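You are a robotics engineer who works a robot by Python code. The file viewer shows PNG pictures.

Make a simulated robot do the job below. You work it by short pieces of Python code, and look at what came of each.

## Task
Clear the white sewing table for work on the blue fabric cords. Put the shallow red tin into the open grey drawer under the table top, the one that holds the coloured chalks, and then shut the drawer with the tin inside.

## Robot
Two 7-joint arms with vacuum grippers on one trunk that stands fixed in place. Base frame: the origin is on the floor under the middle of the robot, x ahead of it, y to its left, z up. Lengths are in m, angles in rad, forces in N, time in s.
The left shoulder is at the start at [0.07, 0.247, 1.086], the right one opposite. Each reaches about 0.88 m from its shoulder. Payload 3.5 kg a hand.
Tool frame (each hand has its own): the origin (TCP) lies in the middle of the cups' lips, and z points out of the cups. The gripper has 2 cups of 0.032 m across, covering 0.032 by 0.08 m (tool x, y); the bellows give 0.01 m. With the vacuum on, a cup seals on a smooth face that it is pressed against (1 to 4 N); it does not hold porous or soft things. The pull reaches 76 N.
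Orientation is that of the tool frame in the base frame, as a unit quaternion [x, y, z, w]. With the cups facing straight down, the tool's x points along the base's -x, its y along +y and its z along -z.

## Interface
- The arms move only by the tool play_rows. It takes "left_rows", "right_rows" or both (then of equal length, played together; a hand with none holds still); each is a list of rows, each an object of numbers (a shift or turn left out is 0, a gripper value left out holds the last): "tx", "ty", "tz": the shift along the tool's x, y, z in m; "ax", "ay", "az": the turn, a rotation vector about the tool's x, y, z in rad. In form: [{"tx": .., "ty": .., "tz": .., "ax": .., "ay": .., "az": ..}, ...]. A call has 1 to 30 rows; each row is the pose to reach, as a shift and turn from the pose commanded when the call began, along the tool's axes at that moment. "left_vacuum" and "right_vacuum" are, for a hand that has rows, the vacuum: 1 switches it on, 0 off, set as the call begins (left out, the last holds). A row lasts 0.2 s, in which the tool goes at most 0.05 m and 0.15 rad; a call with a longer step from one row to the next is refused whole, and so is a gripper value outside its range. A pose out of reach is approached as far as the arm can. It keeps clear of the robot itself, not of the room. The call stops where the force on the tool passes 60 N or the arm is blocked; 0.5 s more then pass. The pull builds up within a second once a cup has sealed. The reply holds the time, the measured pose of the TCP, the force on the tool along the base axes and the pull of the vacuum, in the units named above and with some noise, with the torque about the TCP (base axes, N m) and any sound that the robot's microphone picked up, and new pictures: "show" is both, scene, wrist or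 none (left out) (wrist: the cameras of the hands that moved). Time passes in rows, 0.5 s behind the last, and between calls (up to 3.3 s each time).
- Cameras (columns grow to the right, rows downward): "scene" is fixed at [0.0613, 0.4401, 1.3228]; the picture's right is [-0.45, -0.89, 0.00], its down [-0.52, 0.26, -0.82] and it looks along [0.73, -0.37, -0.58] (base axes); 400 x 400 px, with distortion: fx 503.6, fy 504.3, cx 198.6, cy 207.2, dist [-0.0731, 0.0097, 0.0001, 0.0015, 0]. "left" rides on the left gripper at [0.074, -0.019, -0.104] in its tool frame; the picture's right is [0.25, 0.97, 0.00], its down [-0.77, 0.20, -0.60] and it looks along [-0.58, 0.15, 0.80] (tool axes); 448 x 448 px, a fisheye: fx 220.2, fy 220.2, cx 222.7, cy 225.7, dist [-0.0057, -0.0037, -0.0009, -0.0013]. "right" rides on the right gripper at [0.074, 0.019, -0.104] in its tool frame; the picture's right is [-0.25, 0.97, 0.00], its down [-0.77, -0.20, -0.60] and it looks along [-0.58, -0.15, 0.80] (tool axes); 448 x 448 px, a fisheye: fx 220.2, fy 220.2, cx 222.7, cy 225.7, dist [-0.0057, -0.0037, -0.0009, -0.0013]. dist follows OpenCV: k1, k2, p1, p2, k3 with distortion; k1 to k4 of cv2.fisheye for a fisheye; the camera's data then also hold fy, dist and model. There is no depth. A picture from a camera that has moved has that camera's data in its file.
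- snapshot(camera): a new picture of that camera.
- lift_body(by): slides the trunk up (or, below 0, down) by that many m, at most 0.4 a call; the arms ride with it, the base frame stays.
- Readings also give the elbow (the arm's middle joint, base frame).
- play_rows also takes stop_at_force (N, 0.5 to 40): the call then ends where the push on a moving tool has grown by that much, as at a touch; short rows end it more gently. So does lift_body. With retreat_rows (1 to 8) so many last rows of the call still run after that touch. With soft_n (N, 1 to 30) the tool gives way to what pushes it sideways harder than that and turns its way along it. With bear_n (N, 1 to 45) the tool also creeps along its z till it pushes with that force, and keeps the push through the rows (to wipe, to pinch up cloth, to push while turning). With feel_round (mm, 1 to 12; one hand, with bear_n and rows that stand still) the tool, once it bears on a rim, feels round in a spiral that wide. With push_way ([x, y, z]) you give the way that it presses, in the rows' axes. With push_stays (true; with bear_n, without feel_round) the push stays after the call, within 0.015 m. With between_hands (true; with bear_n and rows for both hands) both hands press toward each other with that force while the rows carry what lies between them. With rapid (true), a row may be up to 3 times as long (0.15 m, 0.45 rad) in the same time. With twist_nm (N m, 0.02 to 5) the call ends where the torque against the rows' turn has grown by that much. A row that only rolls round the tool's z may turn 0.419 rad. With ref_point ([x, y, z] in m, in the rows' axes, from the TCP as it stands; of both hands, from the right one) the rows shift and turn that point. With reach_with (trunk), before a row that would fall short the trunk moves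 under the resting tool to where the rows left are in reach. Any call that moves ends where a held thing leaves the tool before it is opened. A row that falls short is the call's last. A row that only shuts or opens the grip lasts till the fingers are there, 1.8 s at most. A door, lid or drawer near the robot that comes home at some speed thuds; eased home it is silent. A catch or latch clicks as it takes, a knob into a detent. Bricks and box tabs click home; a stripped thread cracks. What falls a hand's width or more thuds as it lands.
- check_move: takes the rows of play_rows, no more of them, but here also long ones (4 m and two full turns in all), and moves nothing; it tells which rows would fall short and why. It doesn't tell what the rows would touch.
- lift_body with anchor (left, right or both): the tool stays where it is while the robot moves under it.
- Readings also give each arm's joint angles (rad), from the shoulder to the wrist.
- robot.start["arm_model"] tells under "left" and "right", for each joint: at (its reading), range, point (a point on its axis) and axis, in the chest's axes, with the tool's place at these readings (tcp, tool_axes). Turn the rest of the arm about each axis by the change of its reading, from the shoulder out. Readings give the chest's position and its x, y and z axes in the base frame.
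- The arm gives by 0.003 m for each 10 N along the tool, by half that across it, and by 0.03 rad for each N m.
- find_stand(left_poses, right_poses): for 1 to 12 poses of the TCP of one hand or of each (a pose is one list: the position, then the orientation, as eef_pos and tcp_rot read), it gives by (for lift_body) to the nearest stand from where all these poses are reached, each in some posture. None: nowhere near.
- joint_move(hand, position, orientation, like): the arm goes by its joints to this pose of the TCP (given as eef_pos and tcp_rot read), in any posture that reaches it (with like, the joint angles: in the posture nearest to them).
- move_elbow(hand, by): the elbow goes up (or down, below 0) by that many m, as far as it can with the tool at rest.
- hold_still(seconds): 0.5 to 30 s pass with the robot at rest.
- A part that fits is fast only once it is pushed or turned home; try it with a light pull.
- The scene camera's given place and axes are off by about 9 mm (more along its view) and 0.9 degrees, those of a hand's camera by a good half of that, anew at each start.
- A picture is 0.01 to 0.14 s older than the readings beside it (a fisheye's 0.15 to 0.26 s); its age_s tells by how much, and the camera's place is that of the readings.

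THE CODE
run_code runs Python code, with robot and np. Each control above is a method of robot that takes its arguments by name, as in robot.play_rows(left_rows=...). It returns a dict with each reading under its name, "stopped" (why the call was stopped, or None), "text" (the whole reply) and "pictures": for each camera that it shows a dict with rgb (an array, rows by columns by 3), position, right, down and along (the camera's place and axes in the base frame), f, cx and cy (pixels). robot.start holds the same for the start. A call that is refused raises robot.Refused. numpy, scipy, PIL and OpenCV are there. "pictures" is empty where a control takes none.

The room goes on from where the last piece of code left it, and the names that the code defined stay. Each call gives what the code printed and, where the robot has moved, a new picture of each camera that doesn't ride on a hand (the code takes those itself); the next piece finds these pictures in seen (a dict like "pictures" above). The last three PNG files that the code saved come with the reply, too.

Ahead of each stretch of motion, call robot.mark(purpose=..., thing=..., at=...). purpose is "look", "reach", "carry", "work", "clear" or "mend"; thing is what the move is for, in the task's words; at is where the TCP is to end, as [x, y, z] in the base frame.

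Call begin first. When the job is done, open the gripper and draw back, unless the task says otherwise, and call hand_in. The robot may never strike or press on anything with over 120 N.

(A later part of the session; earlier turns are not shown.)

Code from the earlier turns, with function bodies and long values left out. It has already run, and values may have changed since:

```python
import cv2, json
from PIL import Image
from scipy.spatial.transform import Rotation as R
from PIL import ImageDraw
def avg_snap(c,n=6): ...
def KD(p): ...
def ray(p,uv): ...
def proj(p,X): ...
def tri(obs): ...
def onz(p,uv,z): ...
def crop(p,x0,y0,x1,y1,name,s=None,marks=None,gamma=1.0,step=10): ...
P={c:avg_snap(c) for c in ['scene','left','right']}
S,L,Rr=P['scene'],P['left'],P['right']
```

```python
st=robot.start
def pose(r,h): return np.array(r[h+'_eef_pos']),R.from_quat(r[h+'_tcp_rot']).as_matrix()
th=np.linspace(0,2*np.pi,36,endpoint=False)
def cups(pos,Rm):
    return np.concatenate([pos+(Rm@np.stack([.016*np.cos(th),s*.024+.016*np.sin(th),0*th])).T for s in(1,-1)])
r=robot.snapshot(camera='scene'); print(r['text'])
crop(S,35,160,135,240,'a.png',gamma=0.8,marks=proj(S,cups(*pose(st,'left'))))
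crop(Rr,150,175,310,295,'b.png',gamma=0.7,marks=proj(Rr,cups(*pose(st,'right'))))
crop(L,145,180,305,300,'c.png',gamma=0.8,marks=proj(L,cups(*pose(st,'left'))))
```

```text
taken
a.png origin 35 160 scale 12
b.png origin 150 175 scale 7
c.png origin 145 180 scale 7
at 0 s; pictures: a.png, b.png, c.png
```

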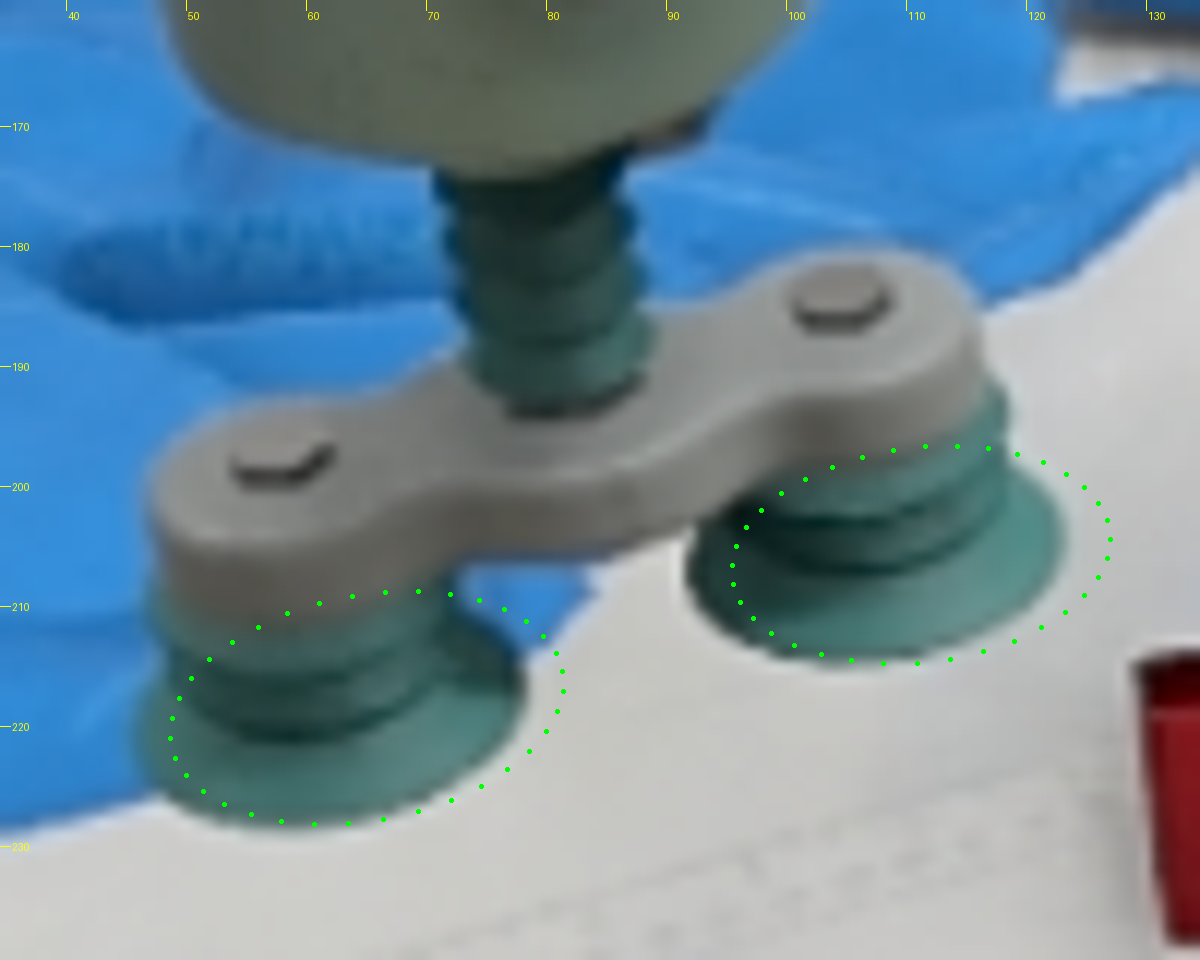

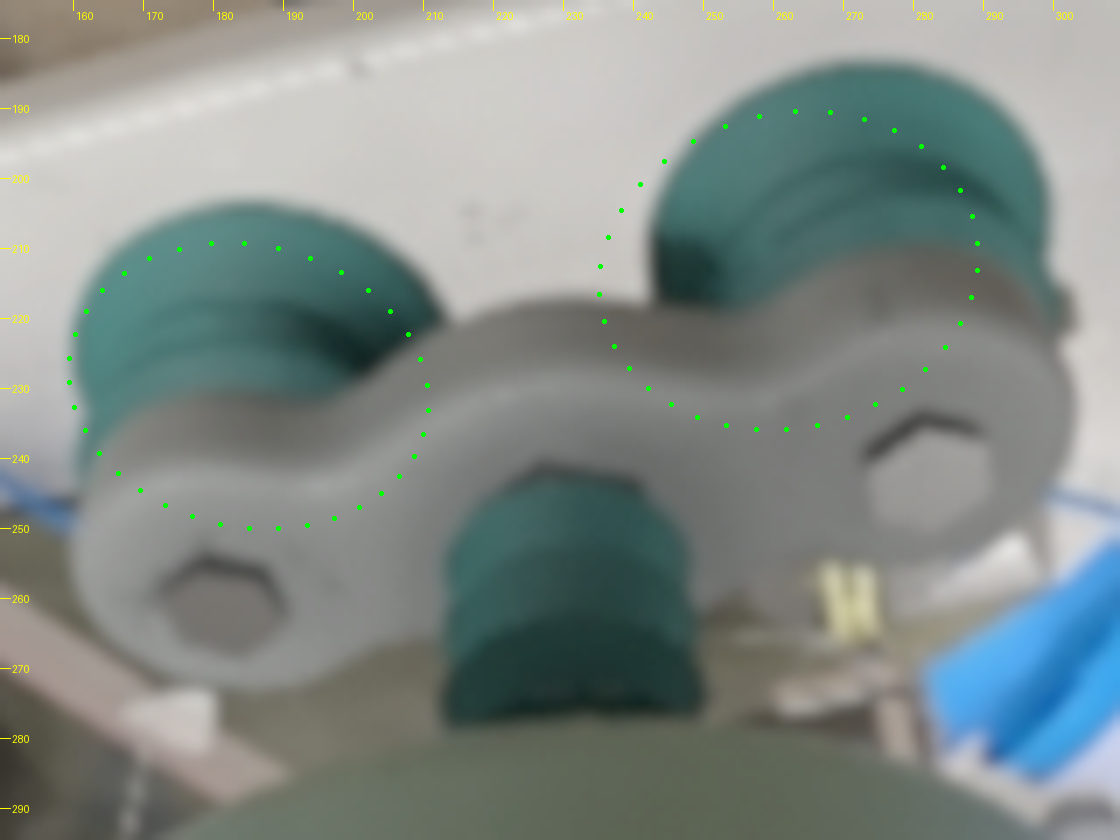

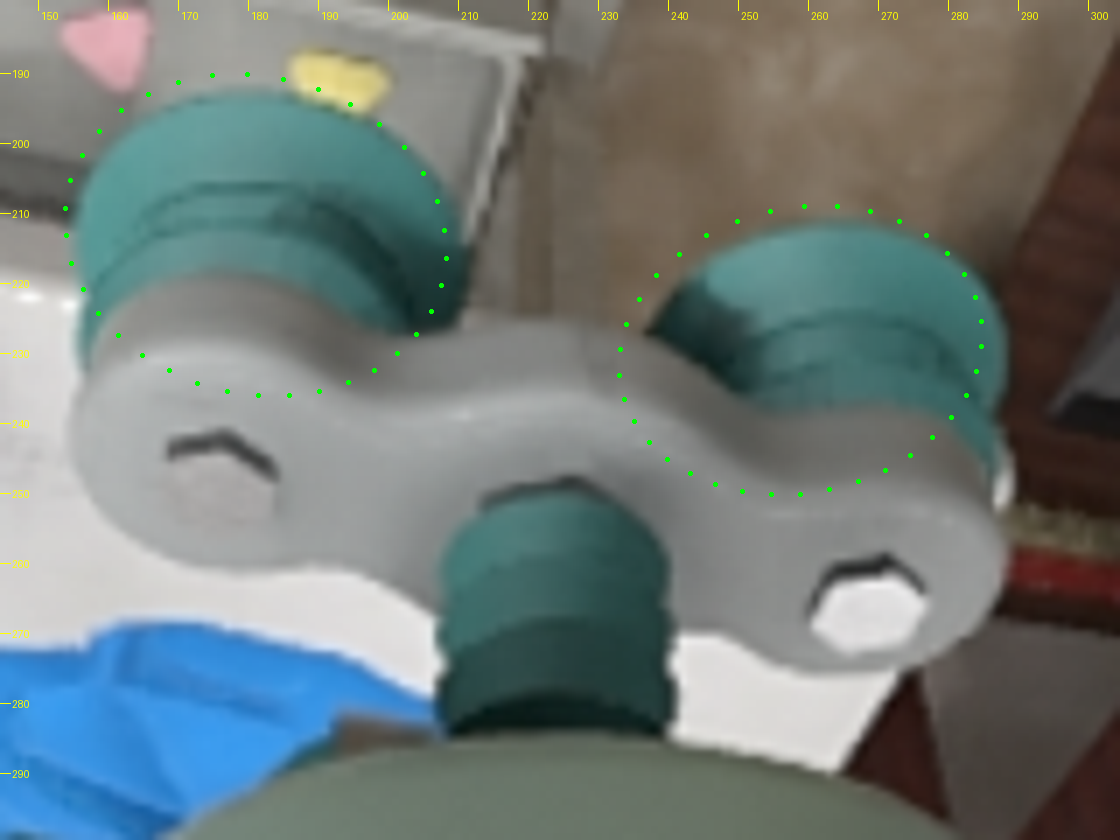

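```python
from scipy.optimize import least_squares
def corr(p,d):
    q=dict(p); A=np.stack([p['right'],p['down'],p['along']],1)
    q['position']=p['position']+A@d[:3]; B=A@R.from_rotvec(d[3:]).as_matrix()
    q['right'],q['down'],q['along']=B.T; return q
def c2(o,s,pts): return [(o[0]+x/s-.5,o[1]+y/s-.5) for x,y in pts]
lips=[('scene','left',1,c2((35,160),12,[(135,735),(160,790),(290,829),(400,810),(490,755),(527,685)])),
('scene','left',-1,c2((35,160),12,[(685,570),(730,635),(850,664),(980,635),(1045,585),(1064,535)])),
('scene','right',1,c2((275,70),17,[(225,690),(290,755),(430,783),(540,765),(593,712)])),
('scene','right',-1,c2((275,70),17,[(645,595),(720,660),(860,685),(960,665),(1005,615)])),
('left','left',-1,c2((145,180),7,[(73,240),(100,165),(170,107),(260,90),(400,150),(455,210),(470,280)])),
('left','left',1,c2((145,180),7,[(648,328),(700,265),(770,228),(845,217),(930,240),(990,295),(1007,360)])),
('right','right',-1,c2((150,175),7,[(72,350),(95,275),(160,220),(245,201),(340,222),(410,270),(445,318)])),
('right','right',1,c2((150,175),7,[(650,260),(675,165),(760,90),(870,61),(970,88),(1030,145),(1050,215)]))]
bolts=[('scene','left',1,c2((35,160),12,[(281,452)])[0]),('scene','left',-1,c2((35,160),12,[(841,290)])[0]),
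('left','left',-1,c2((145,180),7,[(220,487)])[0]),('left','left',1,c2((145,180),7,[(868,614)])[0]),
('right','right',-1,c2((150,175),7,[(222,614)])[0]),('right','right',1,c2((150,175),7,[(930,478)])[0])]
# tin corners (sx, sy, top)
tinobs=[('scene',(1,1,1),(128.6,214.2)),('scene',(1,-1,1),(168.3,210.2)),('scene',(-1,-1,0),(172.4,233.6)),('scene',(-1,1,0),(132,238.5)),('scene',(-1,-1,1),(172.5,228.6)),
('left',(1,1,1),(130.8,248.8)),('left',(1,-1,1),(104.1,236.2)),('left',(-1,-1,0),(110.6,216.2)),('left',(-1,1,0),(138.5,229)),
('right',(1,1,1),(372.6,191.8)),('right',(1,-1,1),(345.5,187.5)),('right',(1,-1,0),(342.3,184.8)),('right',(-1,-1,0),(350.5,157)),('right',(-1,1,1),(381.8,165.5))]
frontobs=[('scene',(1,1),(67.5,337.3)),('left',(1,1),(222,185.5)),('right',(1,1),(419,96)),
('scene',(-1,1),(228.3,278.5)),('left',(-1,1),(96,161.3)),('right',(-1,1),(306.5,96.5)),
('scene',(-1,0),(227.6,301.7)),('left',(-1,0),(108,152)),('right',(-1,0),(296.5,94.7)),('scene',(1,0),(74.7,361.7)),('left',(1,0),(222,173.5))]
free=[[('scene',(179,288)),('left',(129.5,180)),('right',(331.5,119.5))],[('scene',(138.5,303.5)),('left',(160.3,185.5)),('right',(363,117.3))],
[('scene',(95.5,319.8)),('right',(389,116))],[('scene',(159.8,328.2)),('left',(160.3,156.7)),('right',(363.6,81.3))]]
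def Rz(a): return R.from_euler('z',a).as_matrix()
def tinpt(t,k): return np.array([t[0],t[1],t[2]])+Rz(t[3])@np.array([k[0]*t[4]/2,k[1]*t[5]/2,k[2]*t[6]])
def frontpt(f,k): return np.array([f[0],f[1],f[2]])+Rz(f[3])@np.array([0,k[0]*f[4]/2,k[1]*f[5]])
thd=np.linspace(0,2*np.pi,720)
def res(x):
    C={c:corr(P[c],x[6*i:6*i+6]) for i,c in enumerate(['scene','left','right'])}
    t=x[18:25];f=x[25:31];bz=x[31];F=x[32:44].reshape(4,3)
    o=list(x[:6]/np.array([.005,.005,.008,.009,.009,.009]))+list(x[6:18]/np.tile([.003,.003,.005,.0055,.0055,.0055],2))
    for c,h,s,pts in lips:
        pos,Rm=pose(st,h); u=proj(C[c],pos+(Rm@np.stack([.016*np.cos(thd),s*.024+.016*np.sin(thd),0*thd])).T)
        for q in pts: o.append(cv2.pointPolygonTest((u*1).astype(np.float32).reshape(-1,1,2),(float(q[0]),float(q[1])),True)/.7)
    for c,h,s,q in bolts:
        pos,Rm=pose(st,h); o+=list((proj(C[c],pos+Rm@[0,s*.024,bz])[0]-q)/.5)
    for c,k,q in tinobs: o+=list((proj(C[c],tinpt(t,k))[0]-q)/.4)
    for c,k,q in frontobs: o+=list((proj(C[c],frontpt(f,k))[0]-q)/.5)
    for X,ob in zip(F,free):
        for c,q in ob: o+=list((proj(C[c],X)[0]-q)/.5)
    return np.array(o)
x0=np.r_[np.zeros(18),.746,.188,.762,-.33,.058,.073,.012,.6,.247,.663,0,.284,.058,-.025,.66,.172,.672,.66,.252,.672,.66,.332,.67,.577,.247,.692]
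def jac(fn):
    def J(x):
        out=[]
        for i in range(len(x)):
            e=np.zeros(len(x));e[i]=1e-4; out.append((fn(x+e)-fn(x-e))/2e-4)
        return np.array(out).T
    return J
sol=least_squares(res,x0,jac=jac(res)); x=sol.x; sd=np.sqrt(np.diag(np.linalg.inv(sol.jac.T@sol.jac)))
print('rms',np.sqrt(np.mean(sol.fun**2)));print(x[:18].reshape(3,6));print('tin',x[18:25],sd[18:25]);print('front',x[25:31],sd[25:31]);print(x[31]);print(x[32:].reshape(4,3))
DC={c:x[6*i:6*i+6] for i,c in enumerate(['scene','left','right'])}
C={c:corr(P[c],DC[c]) for c in P}
tin=x[18:25];front=x[25:31]
for k in [(1,1,0),(1,-1,0),(-1,-1,0),(-1,1,0)]: print(k,tinpt(tin,k))
zt=tin[2]
print('edge highlight',[onz(C['scene'],q,zt-.002) for q in [(130.3,251),(148.6,245),(177.3,235.5)]],[onz(C['left'],q,zt-.002) for q in [(96.4,210.8),(121,216),(137.3,219.3)]])
print('floor back',[onz(C['scene'],q,front[2]+.005) for q in [(63,311),(130,287.5),(195.5,264.5)]])
```

```text
rms 0.7006639876837233
[[ 0.0002 -0.0025 -0.0076 -0.0061  0.0095  0.0087]
 [-0.0014 -0.0016  0.001  -0.0023 -0.0016 -0.0001]
 [-0.0037  0.0022  0.0093 -0.0005  0.0038  0.001 ]]
tin [ 0.7497  0.182   0.7574 -0.2957  0.0574  0.0726  0.0117] [0.0016 0.0008 0.0017 0.006  0.0007 0.0005 0.0007]
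front [0.604  0.243  0.6528 0.0009 0.2877 0.0602] [0.0015 0.0008 0.0022 0.0029 0.0011 0.0011]
-0.02688856981116186
[[0.6647 0.1665 0.6646]
 [0.6647 0.2477 0.6637]
 [0.6649 0.3285 0.6624]
 [0.5814 0.243  0.6826]]
(1, 1, 0) [0.7877 0.2084 0.7574]
(1, -1, 0) [0.7665 0.1389 0.7574]
(-1, -1, 0) [0.7116 0.1557 0.7574]
(-1, 1, 0) [0.7328 0.2251 0.7574]
edge highlight [array([0.704 , 0.2403, 0.7554]), array([0.7042, 0.2056, 0.7554]), array([0.7048, 0.149 , 0.7554])] [array([0.7071, 0.1172, 0.7554]), array([0.7066, 0.1811, 0.7554]), array([0.706 , 0.2206, 0.7554])]
floor back [array([0.7161, 0.3735, 0.6578]), array([0.7164, 0.2448, 0.6578]), array([0.7163, 0.1065, 0.6578])]
at 0 s; pictures: none, as the robot has not moved
```

```python
def rect(p,z,xr,yr,name=None,res=0.0003,gamma=.8,marks=None):
    xs=np.arange(xr[1],xr[0],-res); ys=np.arange(yr[1],yr[0],-res)
    Y,X=np.meshgrid(ys,xs); u=proj(p,np.stack([X.ravel(),Y.ravel(),np.full(X.size,z)],1)).astype(np.float32).reshape(*X.shape,2)
    a=cv2.remap(p['rgb'],u[...,0],u[...,1],cv2.INTER_CUBIC); a=(255*(a/255.)**gamma).astype(np.uint8)
    im=Image.fromarray(a); d=ImageDraw.Draw(im)
    for x_ in np.arange(np.ceil(xr[0]*100),xr[1]*100)/100:
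        v=(xr[1]-x_)/res; d.line([(0,v),(12,v)],fill=(255,255,0)); d.text((14,v-5),'%.2f'%x_,fill=(255,255,0))
        for y_ in np.arange(np.ceil(yr[0]*100),yr[1]*100)/100: d.point(((yr[1]-y_)/res,v),fill=(255,255,0))
    for y_ in np.arange(np.ceil(yr[0]*50),yr[1]*50)/50:
        v=(yr[1]-y_)/res; d.line([(v,0),(v,12)],fill=(255,255,0)); d.text((v-8,14),'%.2f'%y_,fill=(255,255,0))
    if marks is not None:
        for m in marks:
            U=(yr[1]-m[1])/res;V=(xr[1]-m[0])/res; d.ellipse([U-2,V-2,U+2,V+2],fill=(0,255,0))
    if name: im.save(name)
    return a
def yline(obs):
    A=[];b=[]
    for p,uv in obs:
        o,d=ray(p,uv); n=np.array([d[2],-d[0]]); n/=np.linalg.norm(n); A.append(n); b.append(n@o[[0,2]])
    s=np.linalg.lstsq(np.array(A),np.array(b),rcond=None)[0]; return s,np.array(A)@s-b
ob=[(C['scene'],q) for q in c2((45,235),6,[(60,357),(500,207),(915,65)])]+[(C['left'],q) for q in c2((90,140),8,[(100,487),(300,527),(520,573)])]+[(C['right'],q) for q in c2((290,65),8,[(230,670),(560,625),(950,590)])]
print('table lower edge',yline(ob))
rect(C['right'],0.6635,(0.56,0.76),(0.06,0.42),'a.png')
rect(C['left'],0.6635,(0.56,0.76),(0.06,0.42),'b.png')
rect(C['left'],0.712,(0.56,0.76),(0.06,0.42),'c.png')
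```

```text
table lower edge (array([0.7023, 0.7179]), array([-0.0006,  0.0001,  0.0007,  0.0001, -0.0003, -0.0001,  0.    ,
        0.0001,  0.    ]))
at 0 s; pictures: a.png, b.png, c.png
```

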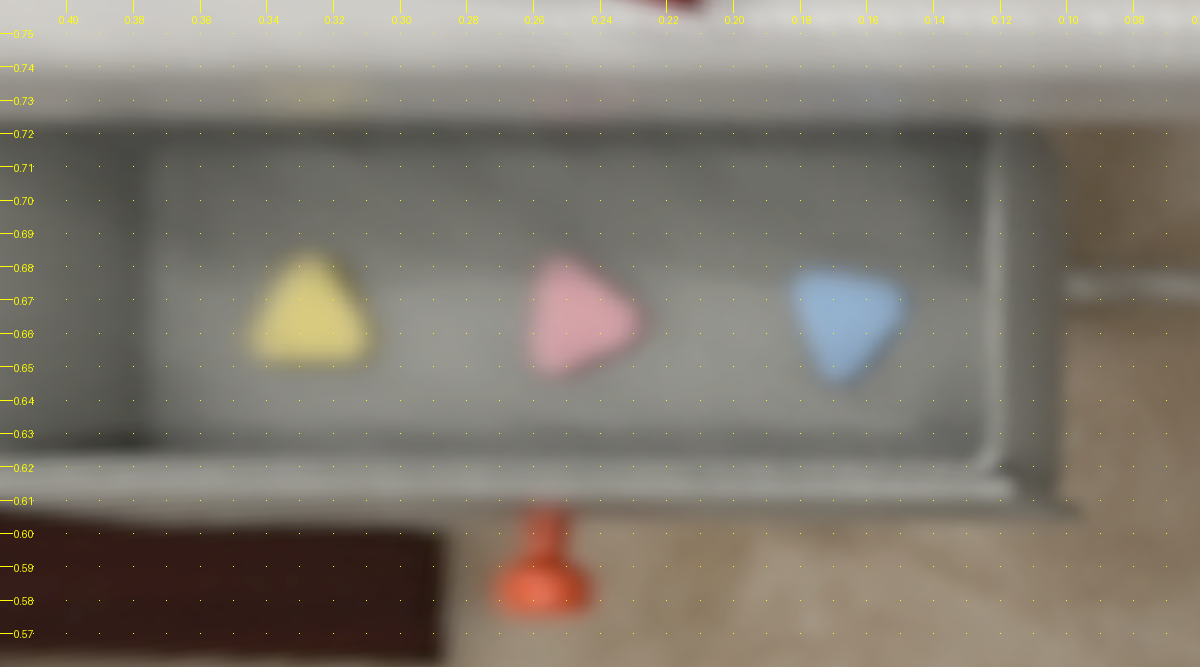

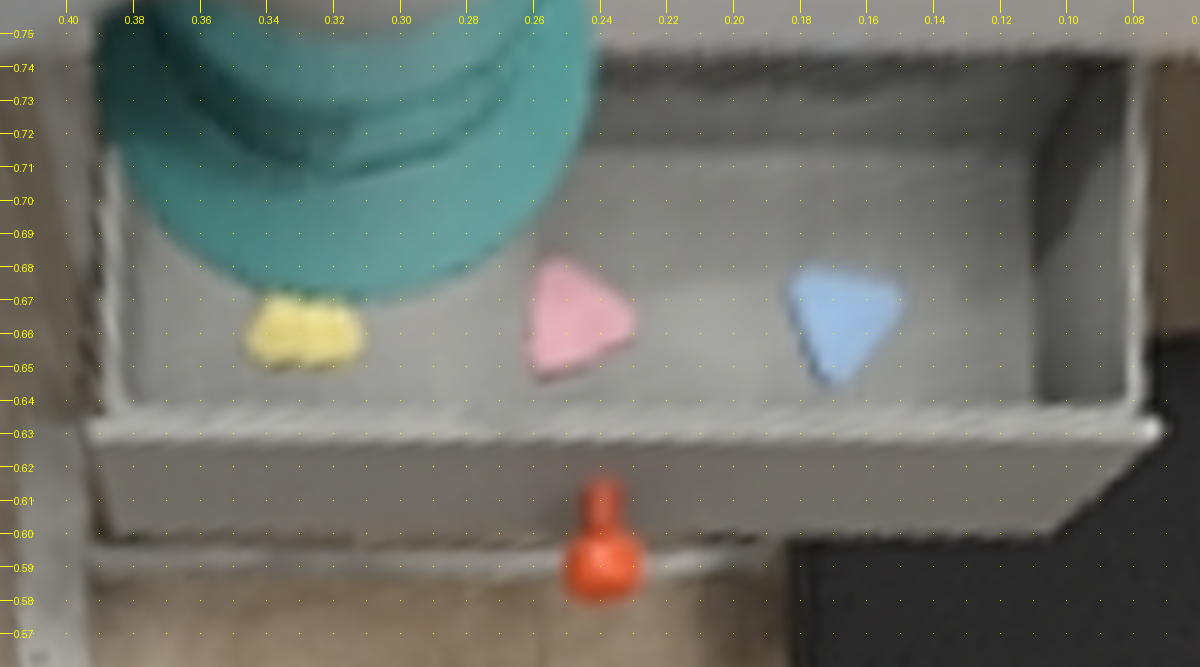

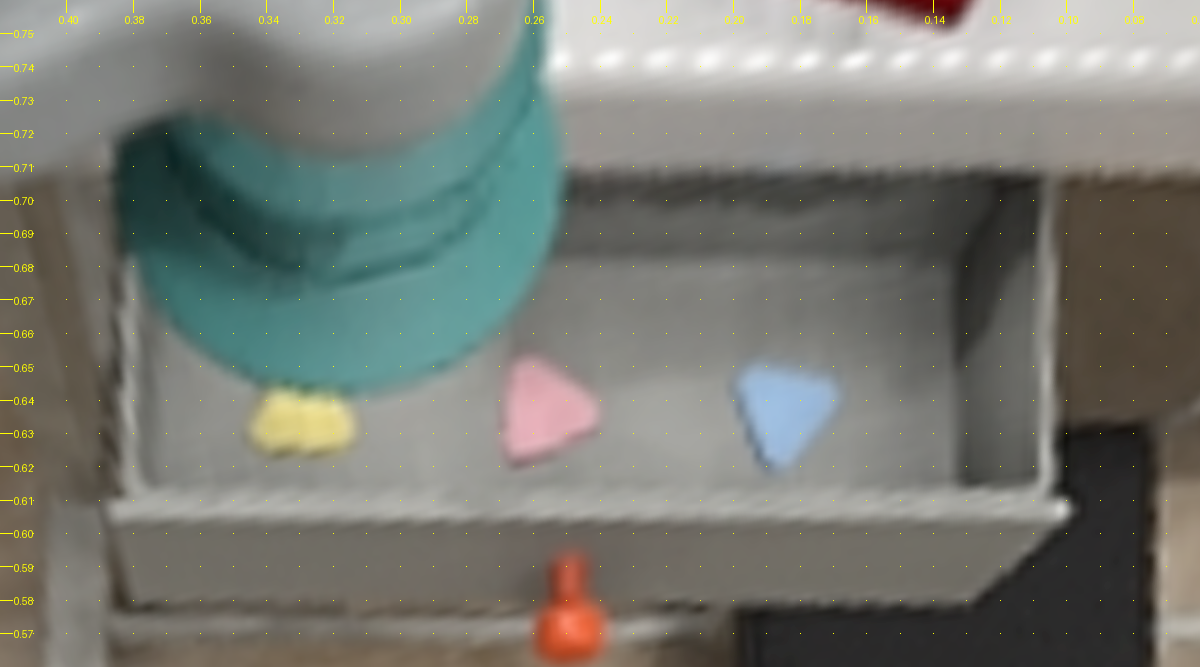

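```python
R0=np.diag([-1.,1,-1])
cmd={'p':np.array(st['left_eef_pos']),'R':R.from_quat(st['left_tcp_rot']).as_matrix()}
def torows(poses):
    rows=[]
    for p,Rm in poses:
        t=cmd['R'].T@(p-cmd['p']); a=R.from_matrix(cmd['R'].T@Rm).as_rotvec()
        rows.append(dict(zip(['tx','ty','tz','ax','ay','az'],map(float,np.r_[t,a]))))
    return rows
def bez(pts,s):
    pts=[np.array(p,float) for p in pts]
    while len(pts)>1: pts=[a*(1-s)+b*s for a,b in zip(pts,pts[1:])]
    return pts[0]
def sm(s): s=np.clip(s,0,1); return s*s*(3-2*s)
def slerp(A,B,s): return A@R.from_rotvec(R.from_matrix(A.T@B).as_rotvec()*s).as_matrix()
def steps(poses):
    q=[(cmd['p'],cmd['R'])]+poses
    return max(np.linalg.norm(a[0]-b[0]) for a,b in zip(q,q[1:])),max(R.from_matrix(a[1].T@b[1]).magnitude() for a,b in zip(q,q[1:]))
def play(poses,**k):
    global last
    r=robot.play_rows(left_rows=torows(poses),**k); last=r
    if r['stopped'] or 'bear_n' in k:
        cmd['p']=np.array(r['left_eef_pos']); cmd['R']=R.from_quat(r['left_tcp_rot']).as_matrix()
    else: cmd['p'],cmd['R']=poses[-1][0].copy(),poses[-1][1].copy()
    print('stopped:',r['stopped']); print('\n'.join(l for l in r['text'].split('\n') if not l.startswith(('right','chest axes','trunk'))))
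    return r
Rg=Rz(tin[3]+np.pi/2)@R0
pg=tin[:3]+Rz(tin[3])@[-.028,0,0]
pre=pg+[0,0,.04]; N=16
poses=[(bez([cmd['p'],pre+[-.02,.012,.10],pre],sm(i/N)),slerp(cmd['R'],Rg,sm(i/(N-1)))) for i in range(1,N+1)]
print(pg,steps(poses)); ck=robot.check_move(left_rows=torows(poses)); print(ck['text'])
Rpush=R.from_euler('y',-np.pi/2).as_matrix()@R0; print(Rpush)
print(robot.check_move(left_rows=torows([(pre,Rg),(pg,Rg),(pre,Rg),(np.array([.657,.31,.79]),R0),(np.array([.657,.31,.665]),R0),(np.array([.65,.31,.75]),R0),(np.array([.56,.31,.69]),Rpush),(np.array([.73,.31,.683]),Rpush)]))['text'])
```

```text
[0.7229 0.1902 0.7574] (np.float64(0.040361369943568925), 0.1273204484263356)
every row is in reach
[[-0.  0.  1.]
 [ 0.  1.  0.]
 [-1.  0. -0.]]
every row is in reach
at 0 s; pictures: scene
```

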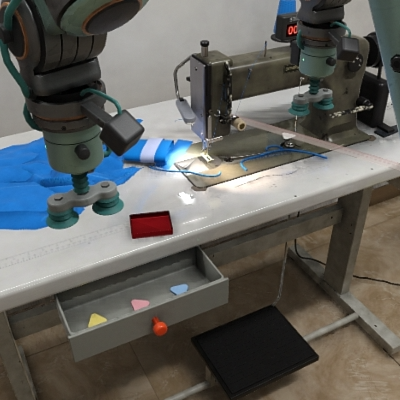

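```python
robot.mark(purpose='reach',thing='shallow red tin',at=pg.tolist())
r=play(poses)
P1={c:avg_snap(c,4) for c in ['scene','left','right']}; st1=r
C1={c:corr(P1[c],DC[c]) for c in P1}
corn=[tinpt(tin,(a,b,c)) for a in(1,-1) for b in(1,-1) for c in(0,1)]
M=np.r_[corn,cups(*pose(r,'left'))]
crop(C1['left'],130,100,310,280,'a.png',gamma=.8,marks=proj(C1['left'],M))
crop(C1['scene'],110,165,200,255,'b.png',gamma=.8,marks=proj(C1['scene'],M))
crop(C1['right'],330,125,420,215,'c.png',gamma=.8,marks=proj(C1['right'],M))
```

```text
stopped: None
time: 3.5
left_eef_pos: [0.723, 0.1905, 0.7977]
left_tcp_rot: [-0.595, 0.804, 0.001, -0.001]
left_force: [-0.1, 0.6, -0.2]
left_moment: [-0.03, 0.01, -0.01]
left_pull: 0.1
left_joint angles: [1.77, -0.058, 0.22, 0.723, 0.398, -1.019, 1.03]
left_elbow: [0.4258, 0.2194, 1.1294]
left joints allow a turn about the tool's z of: [5.236, -2.443]
chest position: [-0.0007, -0.0002, 1.0863]
a.png origin 130 100 scale 6
b.png origin 110 165 scale 13
c.png origin 330 125 scale 13
at 4 s; pictures: scene, a.png, b.png, c.png
```

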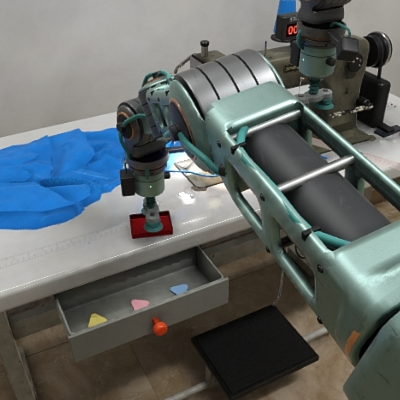

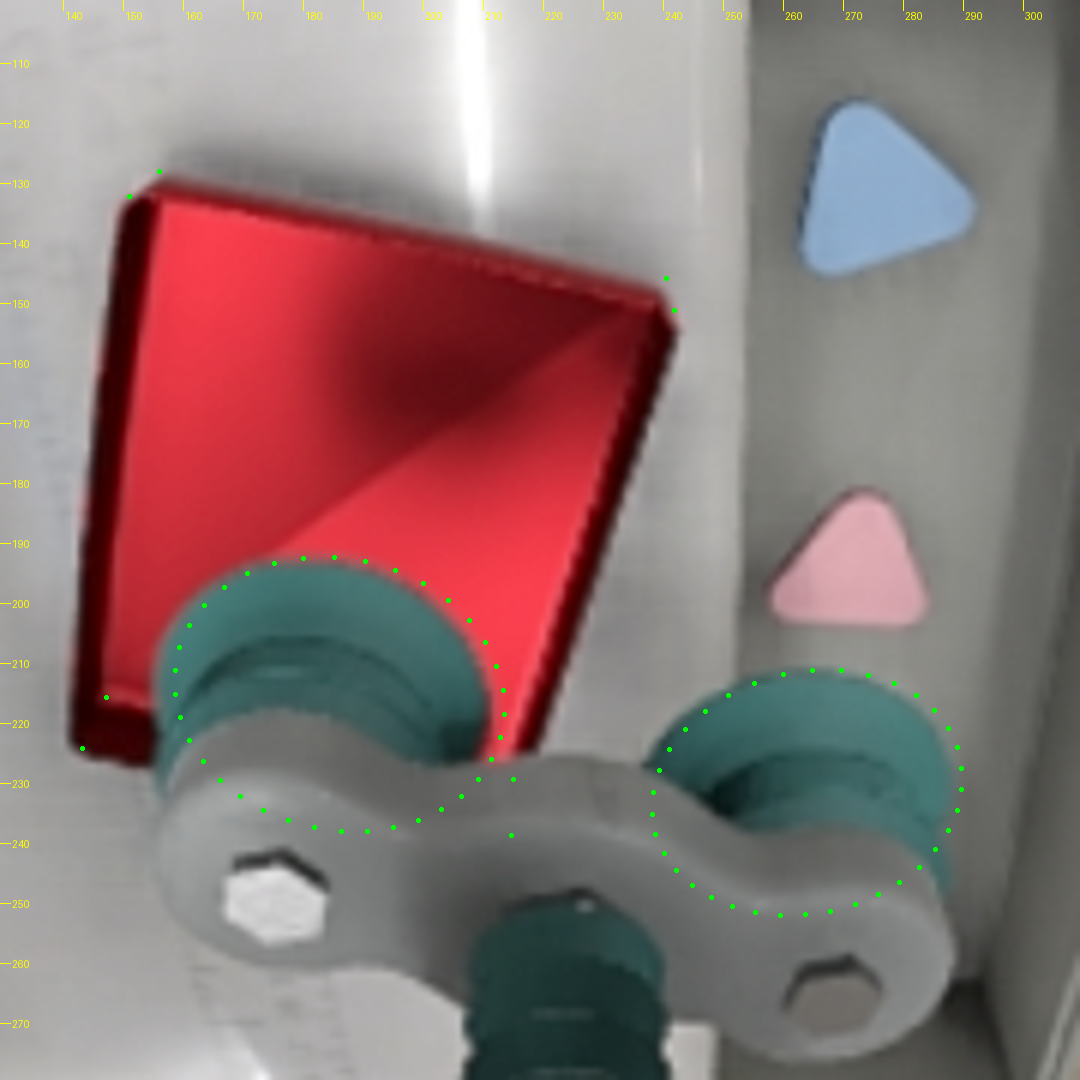

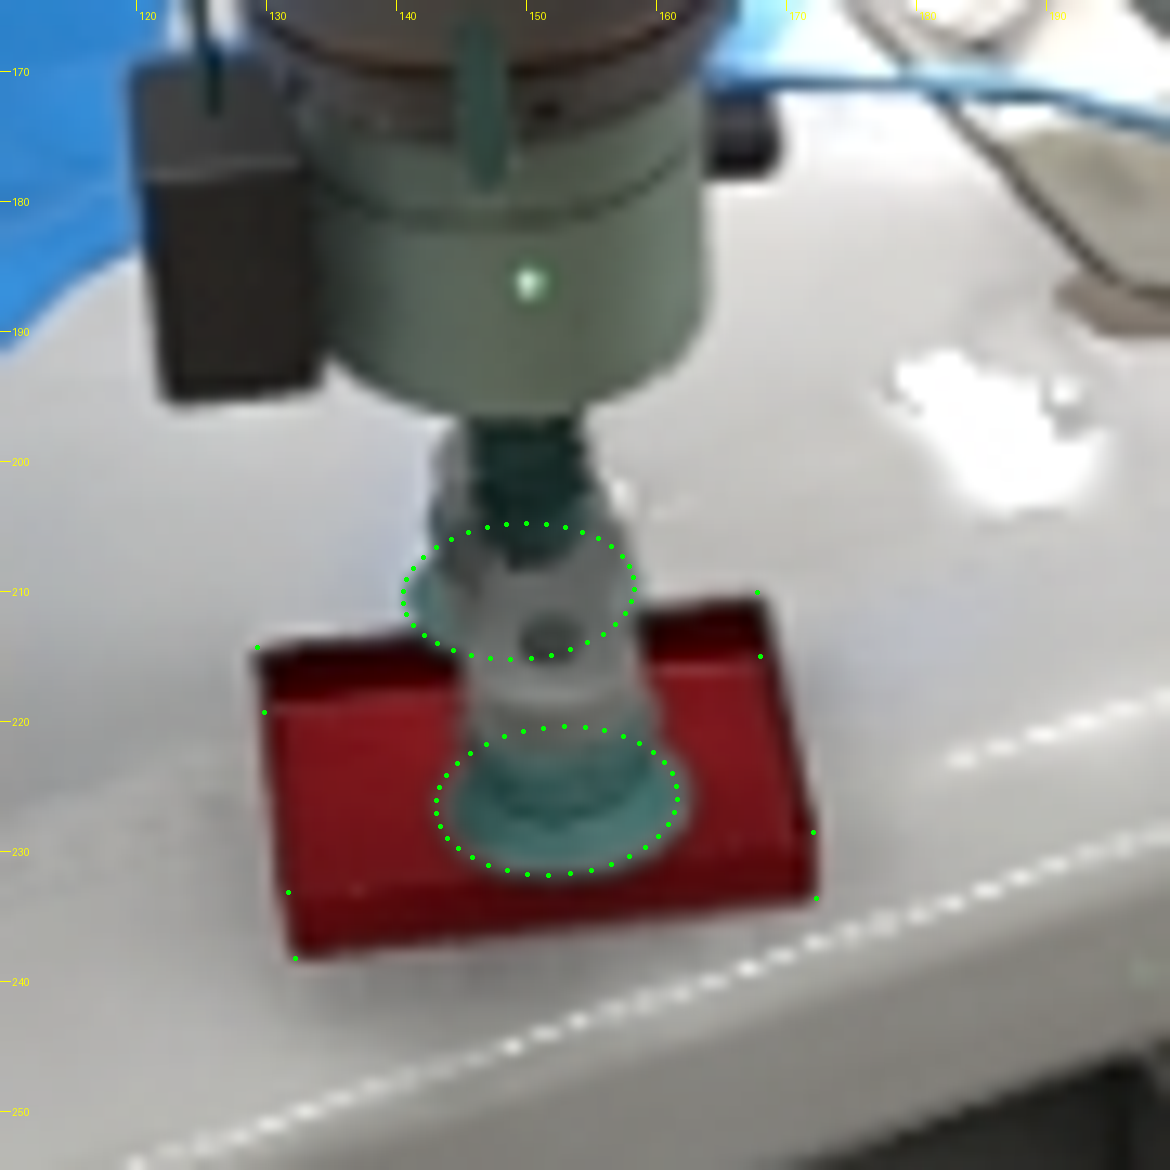

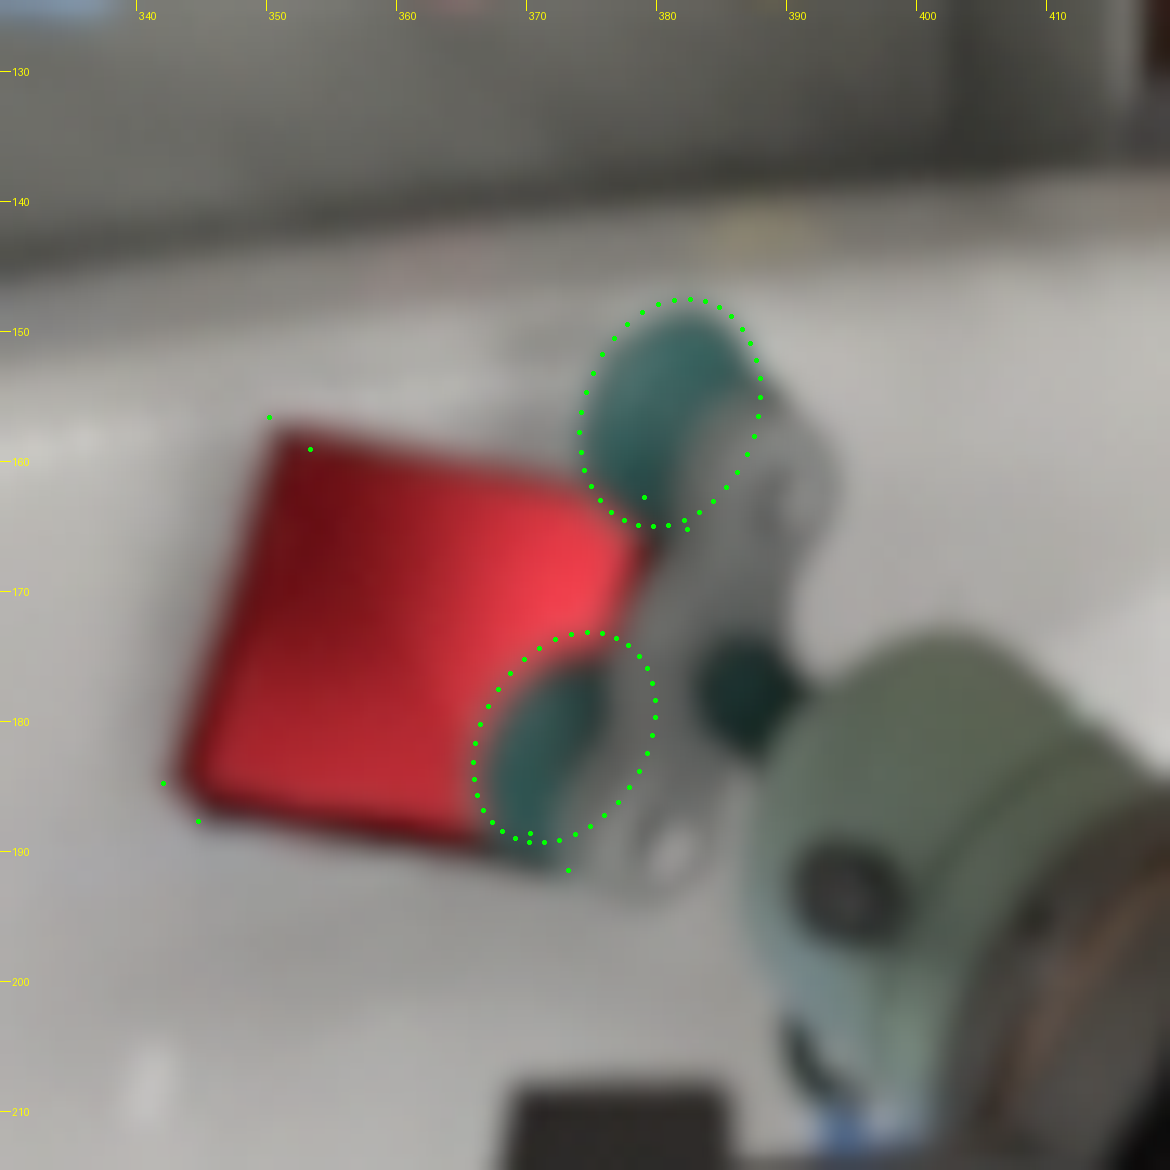

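```python
crop(C1['right'],340,130,448,260,'c.png',gamma=.6)
crop(C1['scene'],105,130,185,210,'b.png',gamma=.6)
crop(C1['left'],0,0,448,448,'a.png',s=3,gamma=.8,step=50)
```

```text
c.png origin 340 130 scale 9
b.png origin 105 130 scale 15
a.png origin 0 0 scale 3
at 4 s; pictures: c.png, b.png, a.png
```

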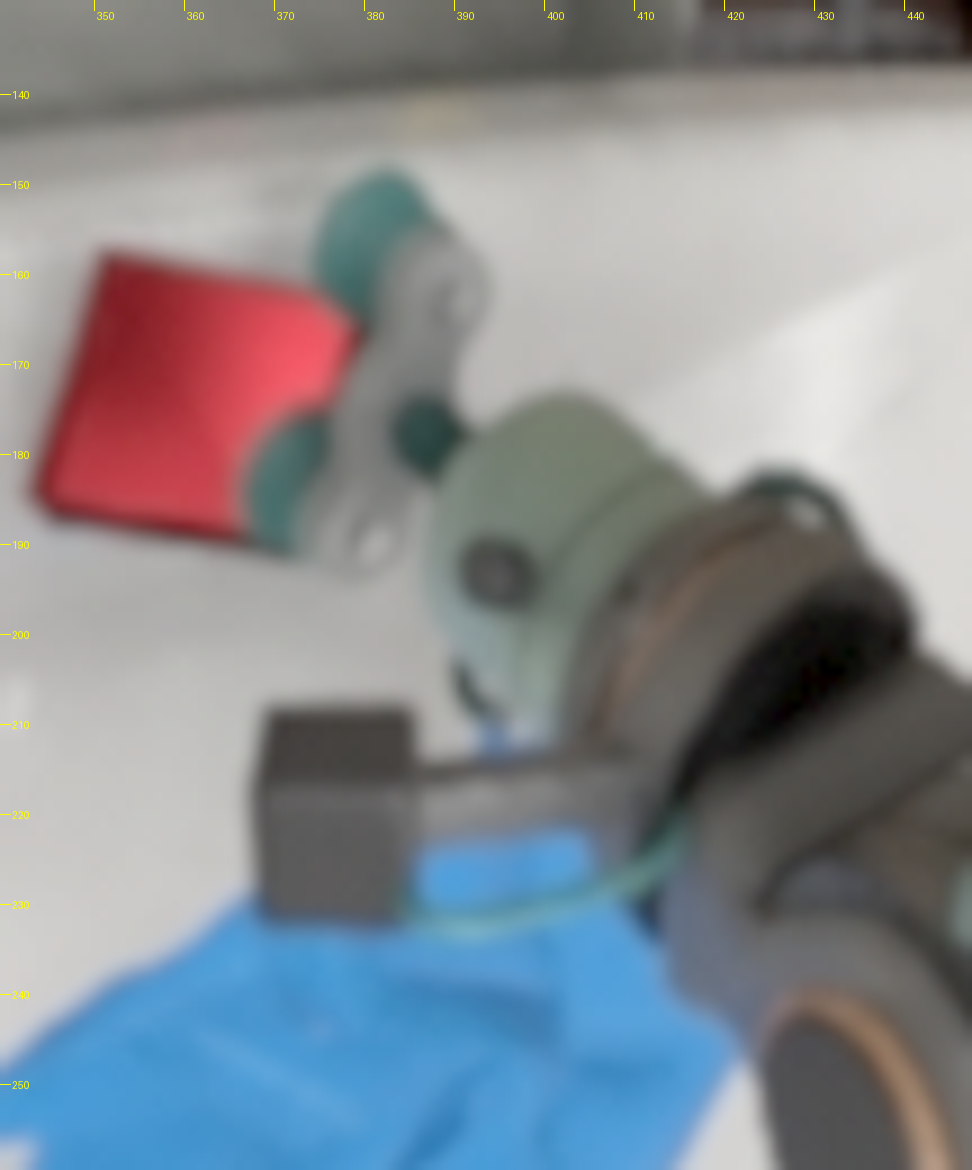

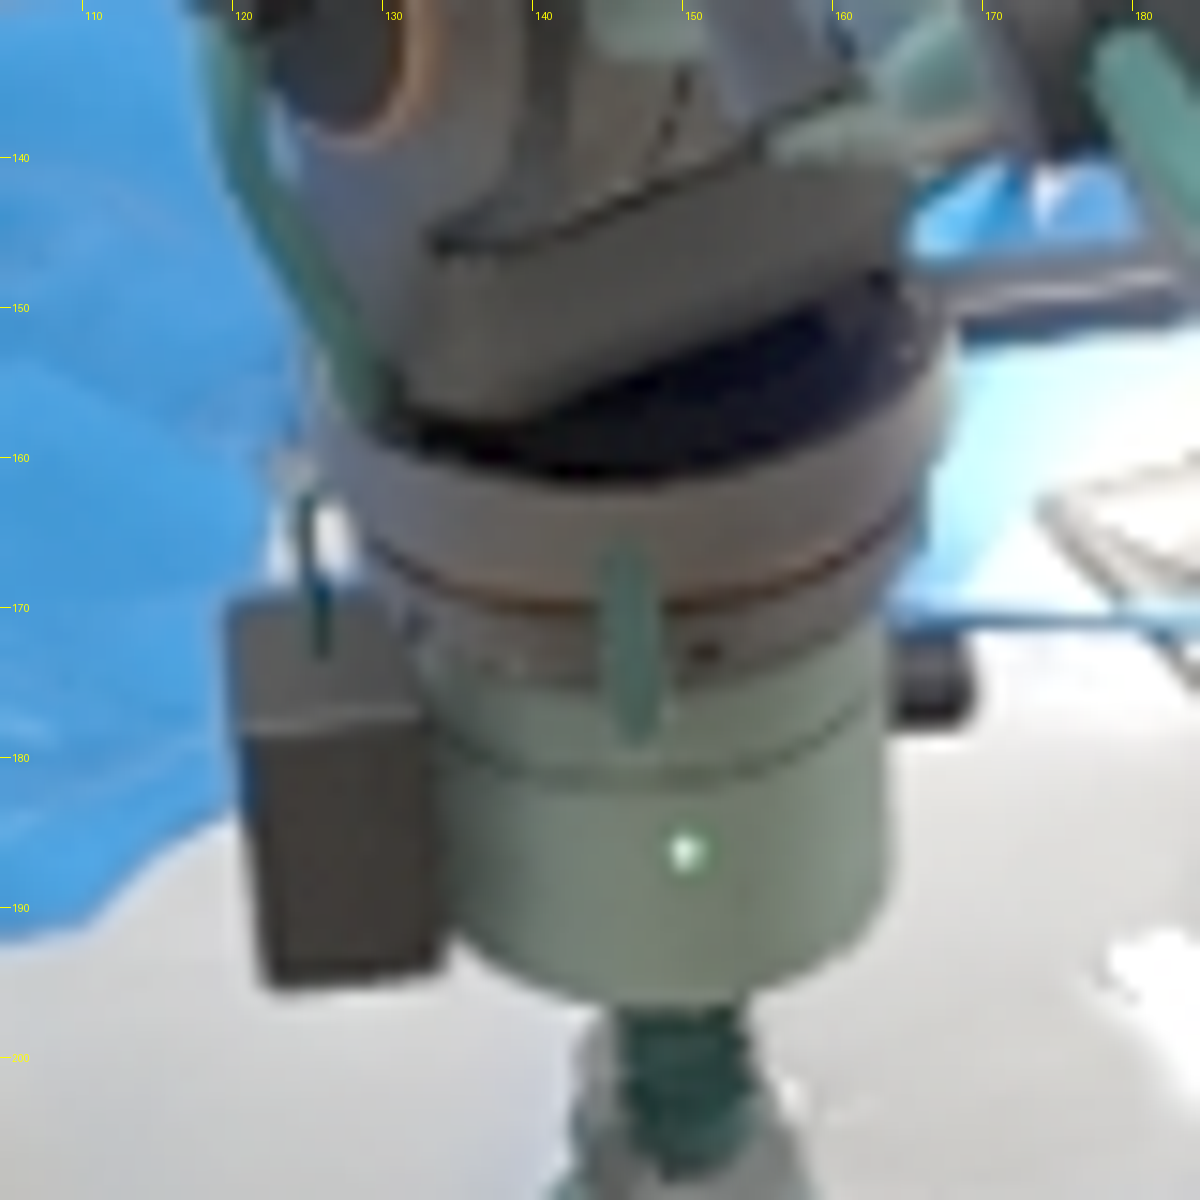

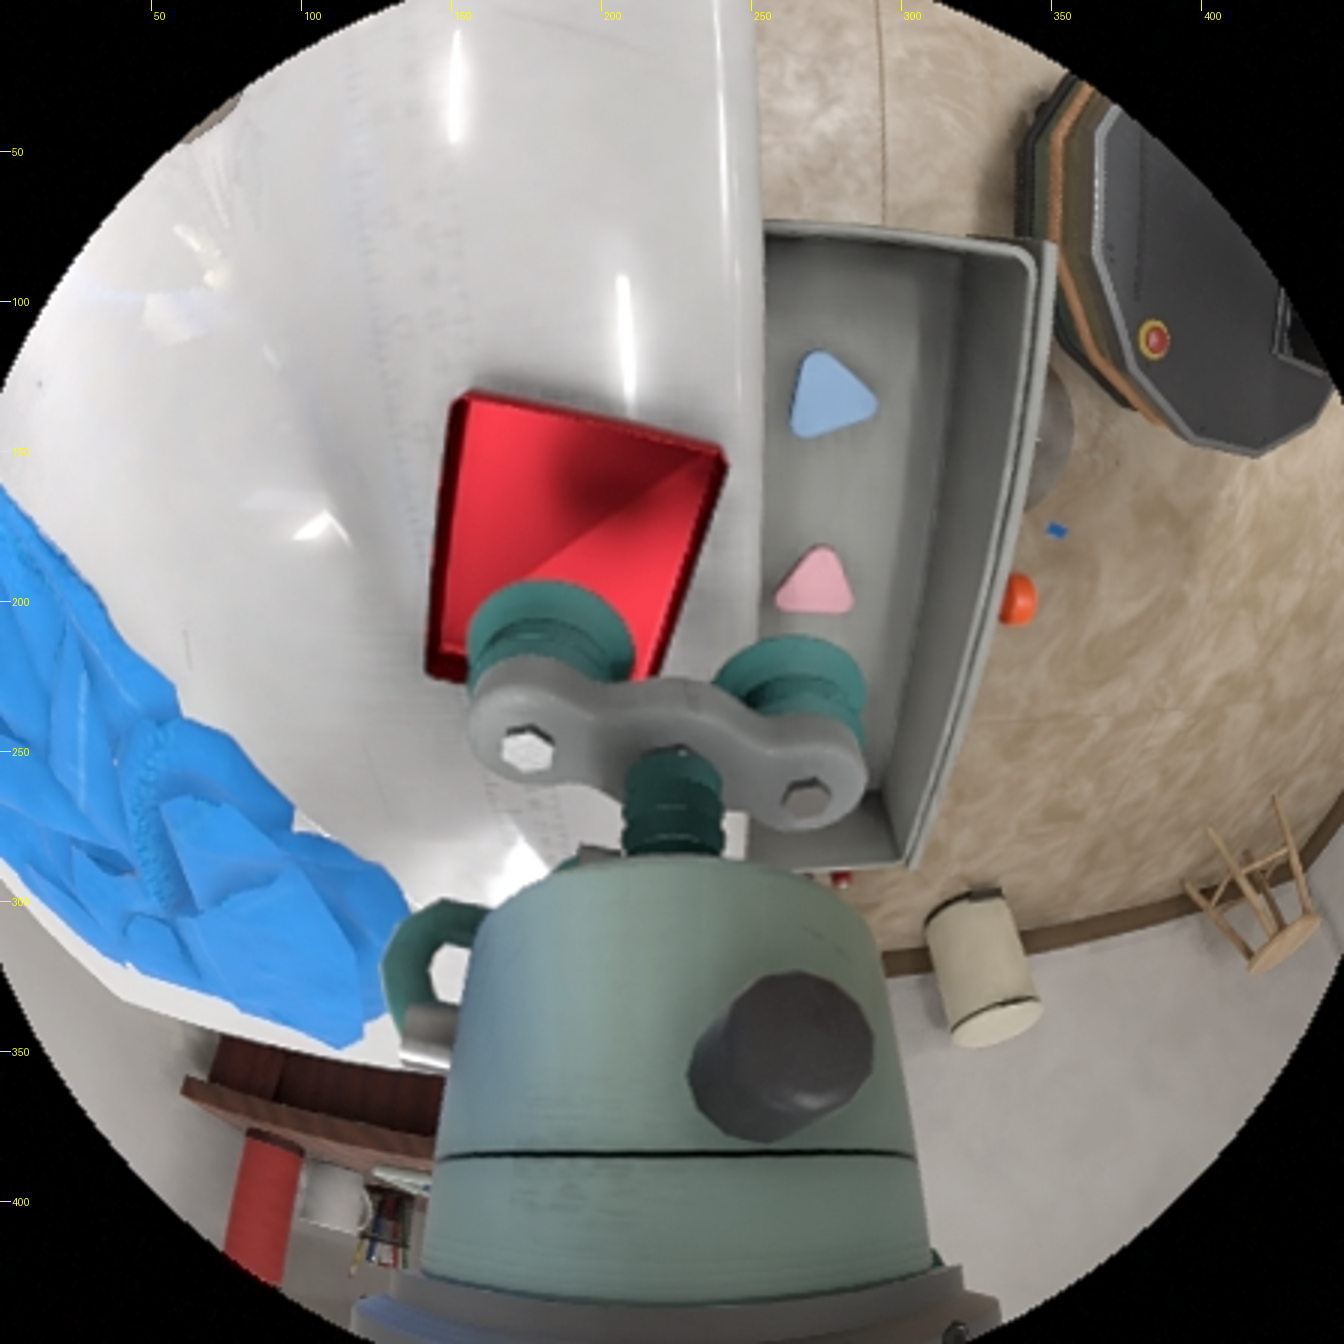

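```python
pos,Rm=pose(st1,'left')
def ontool(p,uv,ax,val,pos,Rm):
    o,d=ray(p,uv); o=Rm.T@(o-pos); d=Rm.T@d; return o+d*(val-o[ax])/d[ax]
for q in c2((105,130),15,[(263,997),(450,975),(237,730),(425,715)]): print('box',ontool(C1['scene'],q,1,.014,pos,Rm))
for q in c2((105,130),15,[(222,600)]): print('box far',ontool(C1['scene'],q,1,-.014,pos,Rm))
for q in c2((105,130),15,[(893,850),(975,690),(318,400),(955,380)]): print('body',ontool(C1['scene'],q,1,0,pos,Rm))
Lc=C1['left']
for q in c2((0,0),3,[(763,300),(765,450),(760,600)]): print('table edge',onz(Lc,q,.752))
for q in c2((0,0),3,[(1027,300),(1018,450),(985,600)]): print('inner front top',onz(Lc,q,.710))
for q in c2((0,0),3,[(1055,243),(1038,450),(917,866)]): print('outer front top',onz(Lc,q,.713))
for q in c2((0,0),3,[(961,300),(945,450),(920,600)]): print('inner front floor',onz(Lc,q,.659))
print(tri([(C['scene'],(179,288)),(C['left'],(129.5,180)),(C['right'],(331.5,119.5)),(Lc,c2((130,100),6,[(876,193)])[0])]))
print(tri([(C['scene'],(138.5,303.5)),(C['left'],(160.3,185.5)),(C['right'],(363,117.3)),(Lc,c2((130,100),6,[(855,571)])[0])]))
for q in c2((130,100),6,[(122,203),(678,326),(68,752)]): print('tin rim',onz(Lc,q,.7691))
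print([tinpt(tin,k) for k in [(1,-1,1),(-1,-1,1),(1,1,1)]])
```

```text
box [-0.0459  0.014  -0.0617]
box [-0.0252  0.014  -0.062 ]
box [-0.0456  0.014  -0.0963]
box [-0.0254  0.014  -0.0958]
box far [-0.0457 -0.014  -0.0959]
body [ 0.026   0.     -0.0631]
body [ 0.036   0.     -0.0832]
body [-0.0333  0.     -0.1278]
body [ 0.0353  0.     -0.1228]
table edge [0.7021 0.1247 0.752 ]
table edge [0.7016 0.1601 0.752 ]
table edge [0.7019 0.2009 0.752 ]
inner front top [0.6154 0.1207 0.71  ]
inner front top [0.6119 0.1702 0.71  ]
inner front top [0.6132 0.2273 0.71  ]
outer front top [0.6085 0.1007 0.713 ]
outer front top [0.606  0.1687 0.713 ]
outer front top [0.6086 0.3797 0.713 ]
inner front floor [0.6152 0.1269 0.659 ]
inner front floor [0.616 0.188 0.659]
inner front floor [0.6169 0.2578 0.659 ]
(array([0.6655, 0.1668, 0.6634]), [[0.1, 0.9], [-0.2, 0.2], [0.4, 0.7], [0.9, -0.4]])
(array([0.6652, 0.2477, 0.6628]), [[0.1, 0.5], [-0.1, 0.5], [-0.0, 0.1], [0.5, 0.0]])
tin rim [0.7674 0.1396 0.7691]
tin rim [0.7113 0.1573 0.7691]
tin rim [0.7899 0.2089 0.7691]
[array([0.7665, 0.1389, 0.7691]), array([0.7116, 0.1557, 0.7691]), array([0.7877, 0.2084, 0.7691])]
at 4 s; pictures: none, as the robot has not moved
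```

```python
tc=np.array([.7503,.1828,.7574])
pg=tc+Rz(tin[3])@[-.028,-.012,0]
robot.mark(purpose='reach',thing='shallow red tin',at=pg.tolist())
p0=cmd['p'].copy(); N=11; poses=[]
for i in range(1,N+1):
    s=sm(i/6); z=p0[2]+(.752-p0[2])*i/N
    poses.append((np.r_[p0[:2]*(1-s)+pg[:2]*s,z],Rg))
r=play(poses,left_vacuum=1,stop_at_force=3)
def look(n=3):
    return {c:corr(avg_snap(c,n),DC[c]) for c in ['scene','left','right']}
C2=look()
crop(C2['left'],100,120,320,340,'a.png',gamma=.8)
crop(C2['right'],320,115,410,205,'c.png',gamma=.8)
```

```text
stopped: stopped in row 11 (left hand): the force on the tool changed by as much as was asked; the commanded pose now lies on the row's line, as far along as the tool got
time: 6.2
left_eef_pos: [0.7211, 0.1808, 0.7622]
left_tcp_rot: [-0.594, 0.804, -0.008, 0.007]
left_force: [-0.8, 0.1, -0.3]
left_moment: [-0.11, -0.52, 0.04]
left_pull: 37.7
left_joint angles: [1.71, -0.065, 0.243, 0.719, 0.389, -0.934, 1.045]
left_elbow: [0.4272, 0.2175, 1.1054]
left joints allow a turn about the tool's z of: [5.061, -2.443]
chest position: [-0.0009, -0.0004, 1.0863]
stopped in row 11 (left hand): the force on the tool changed by as much as was asked; the commanded pose now lies on the row's line, as far along as the tool got
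a.png origin 100 120 scale 5
c.png origin 320 115 scale 13
at 6 s; pictures: scene, a.png, c.png
```

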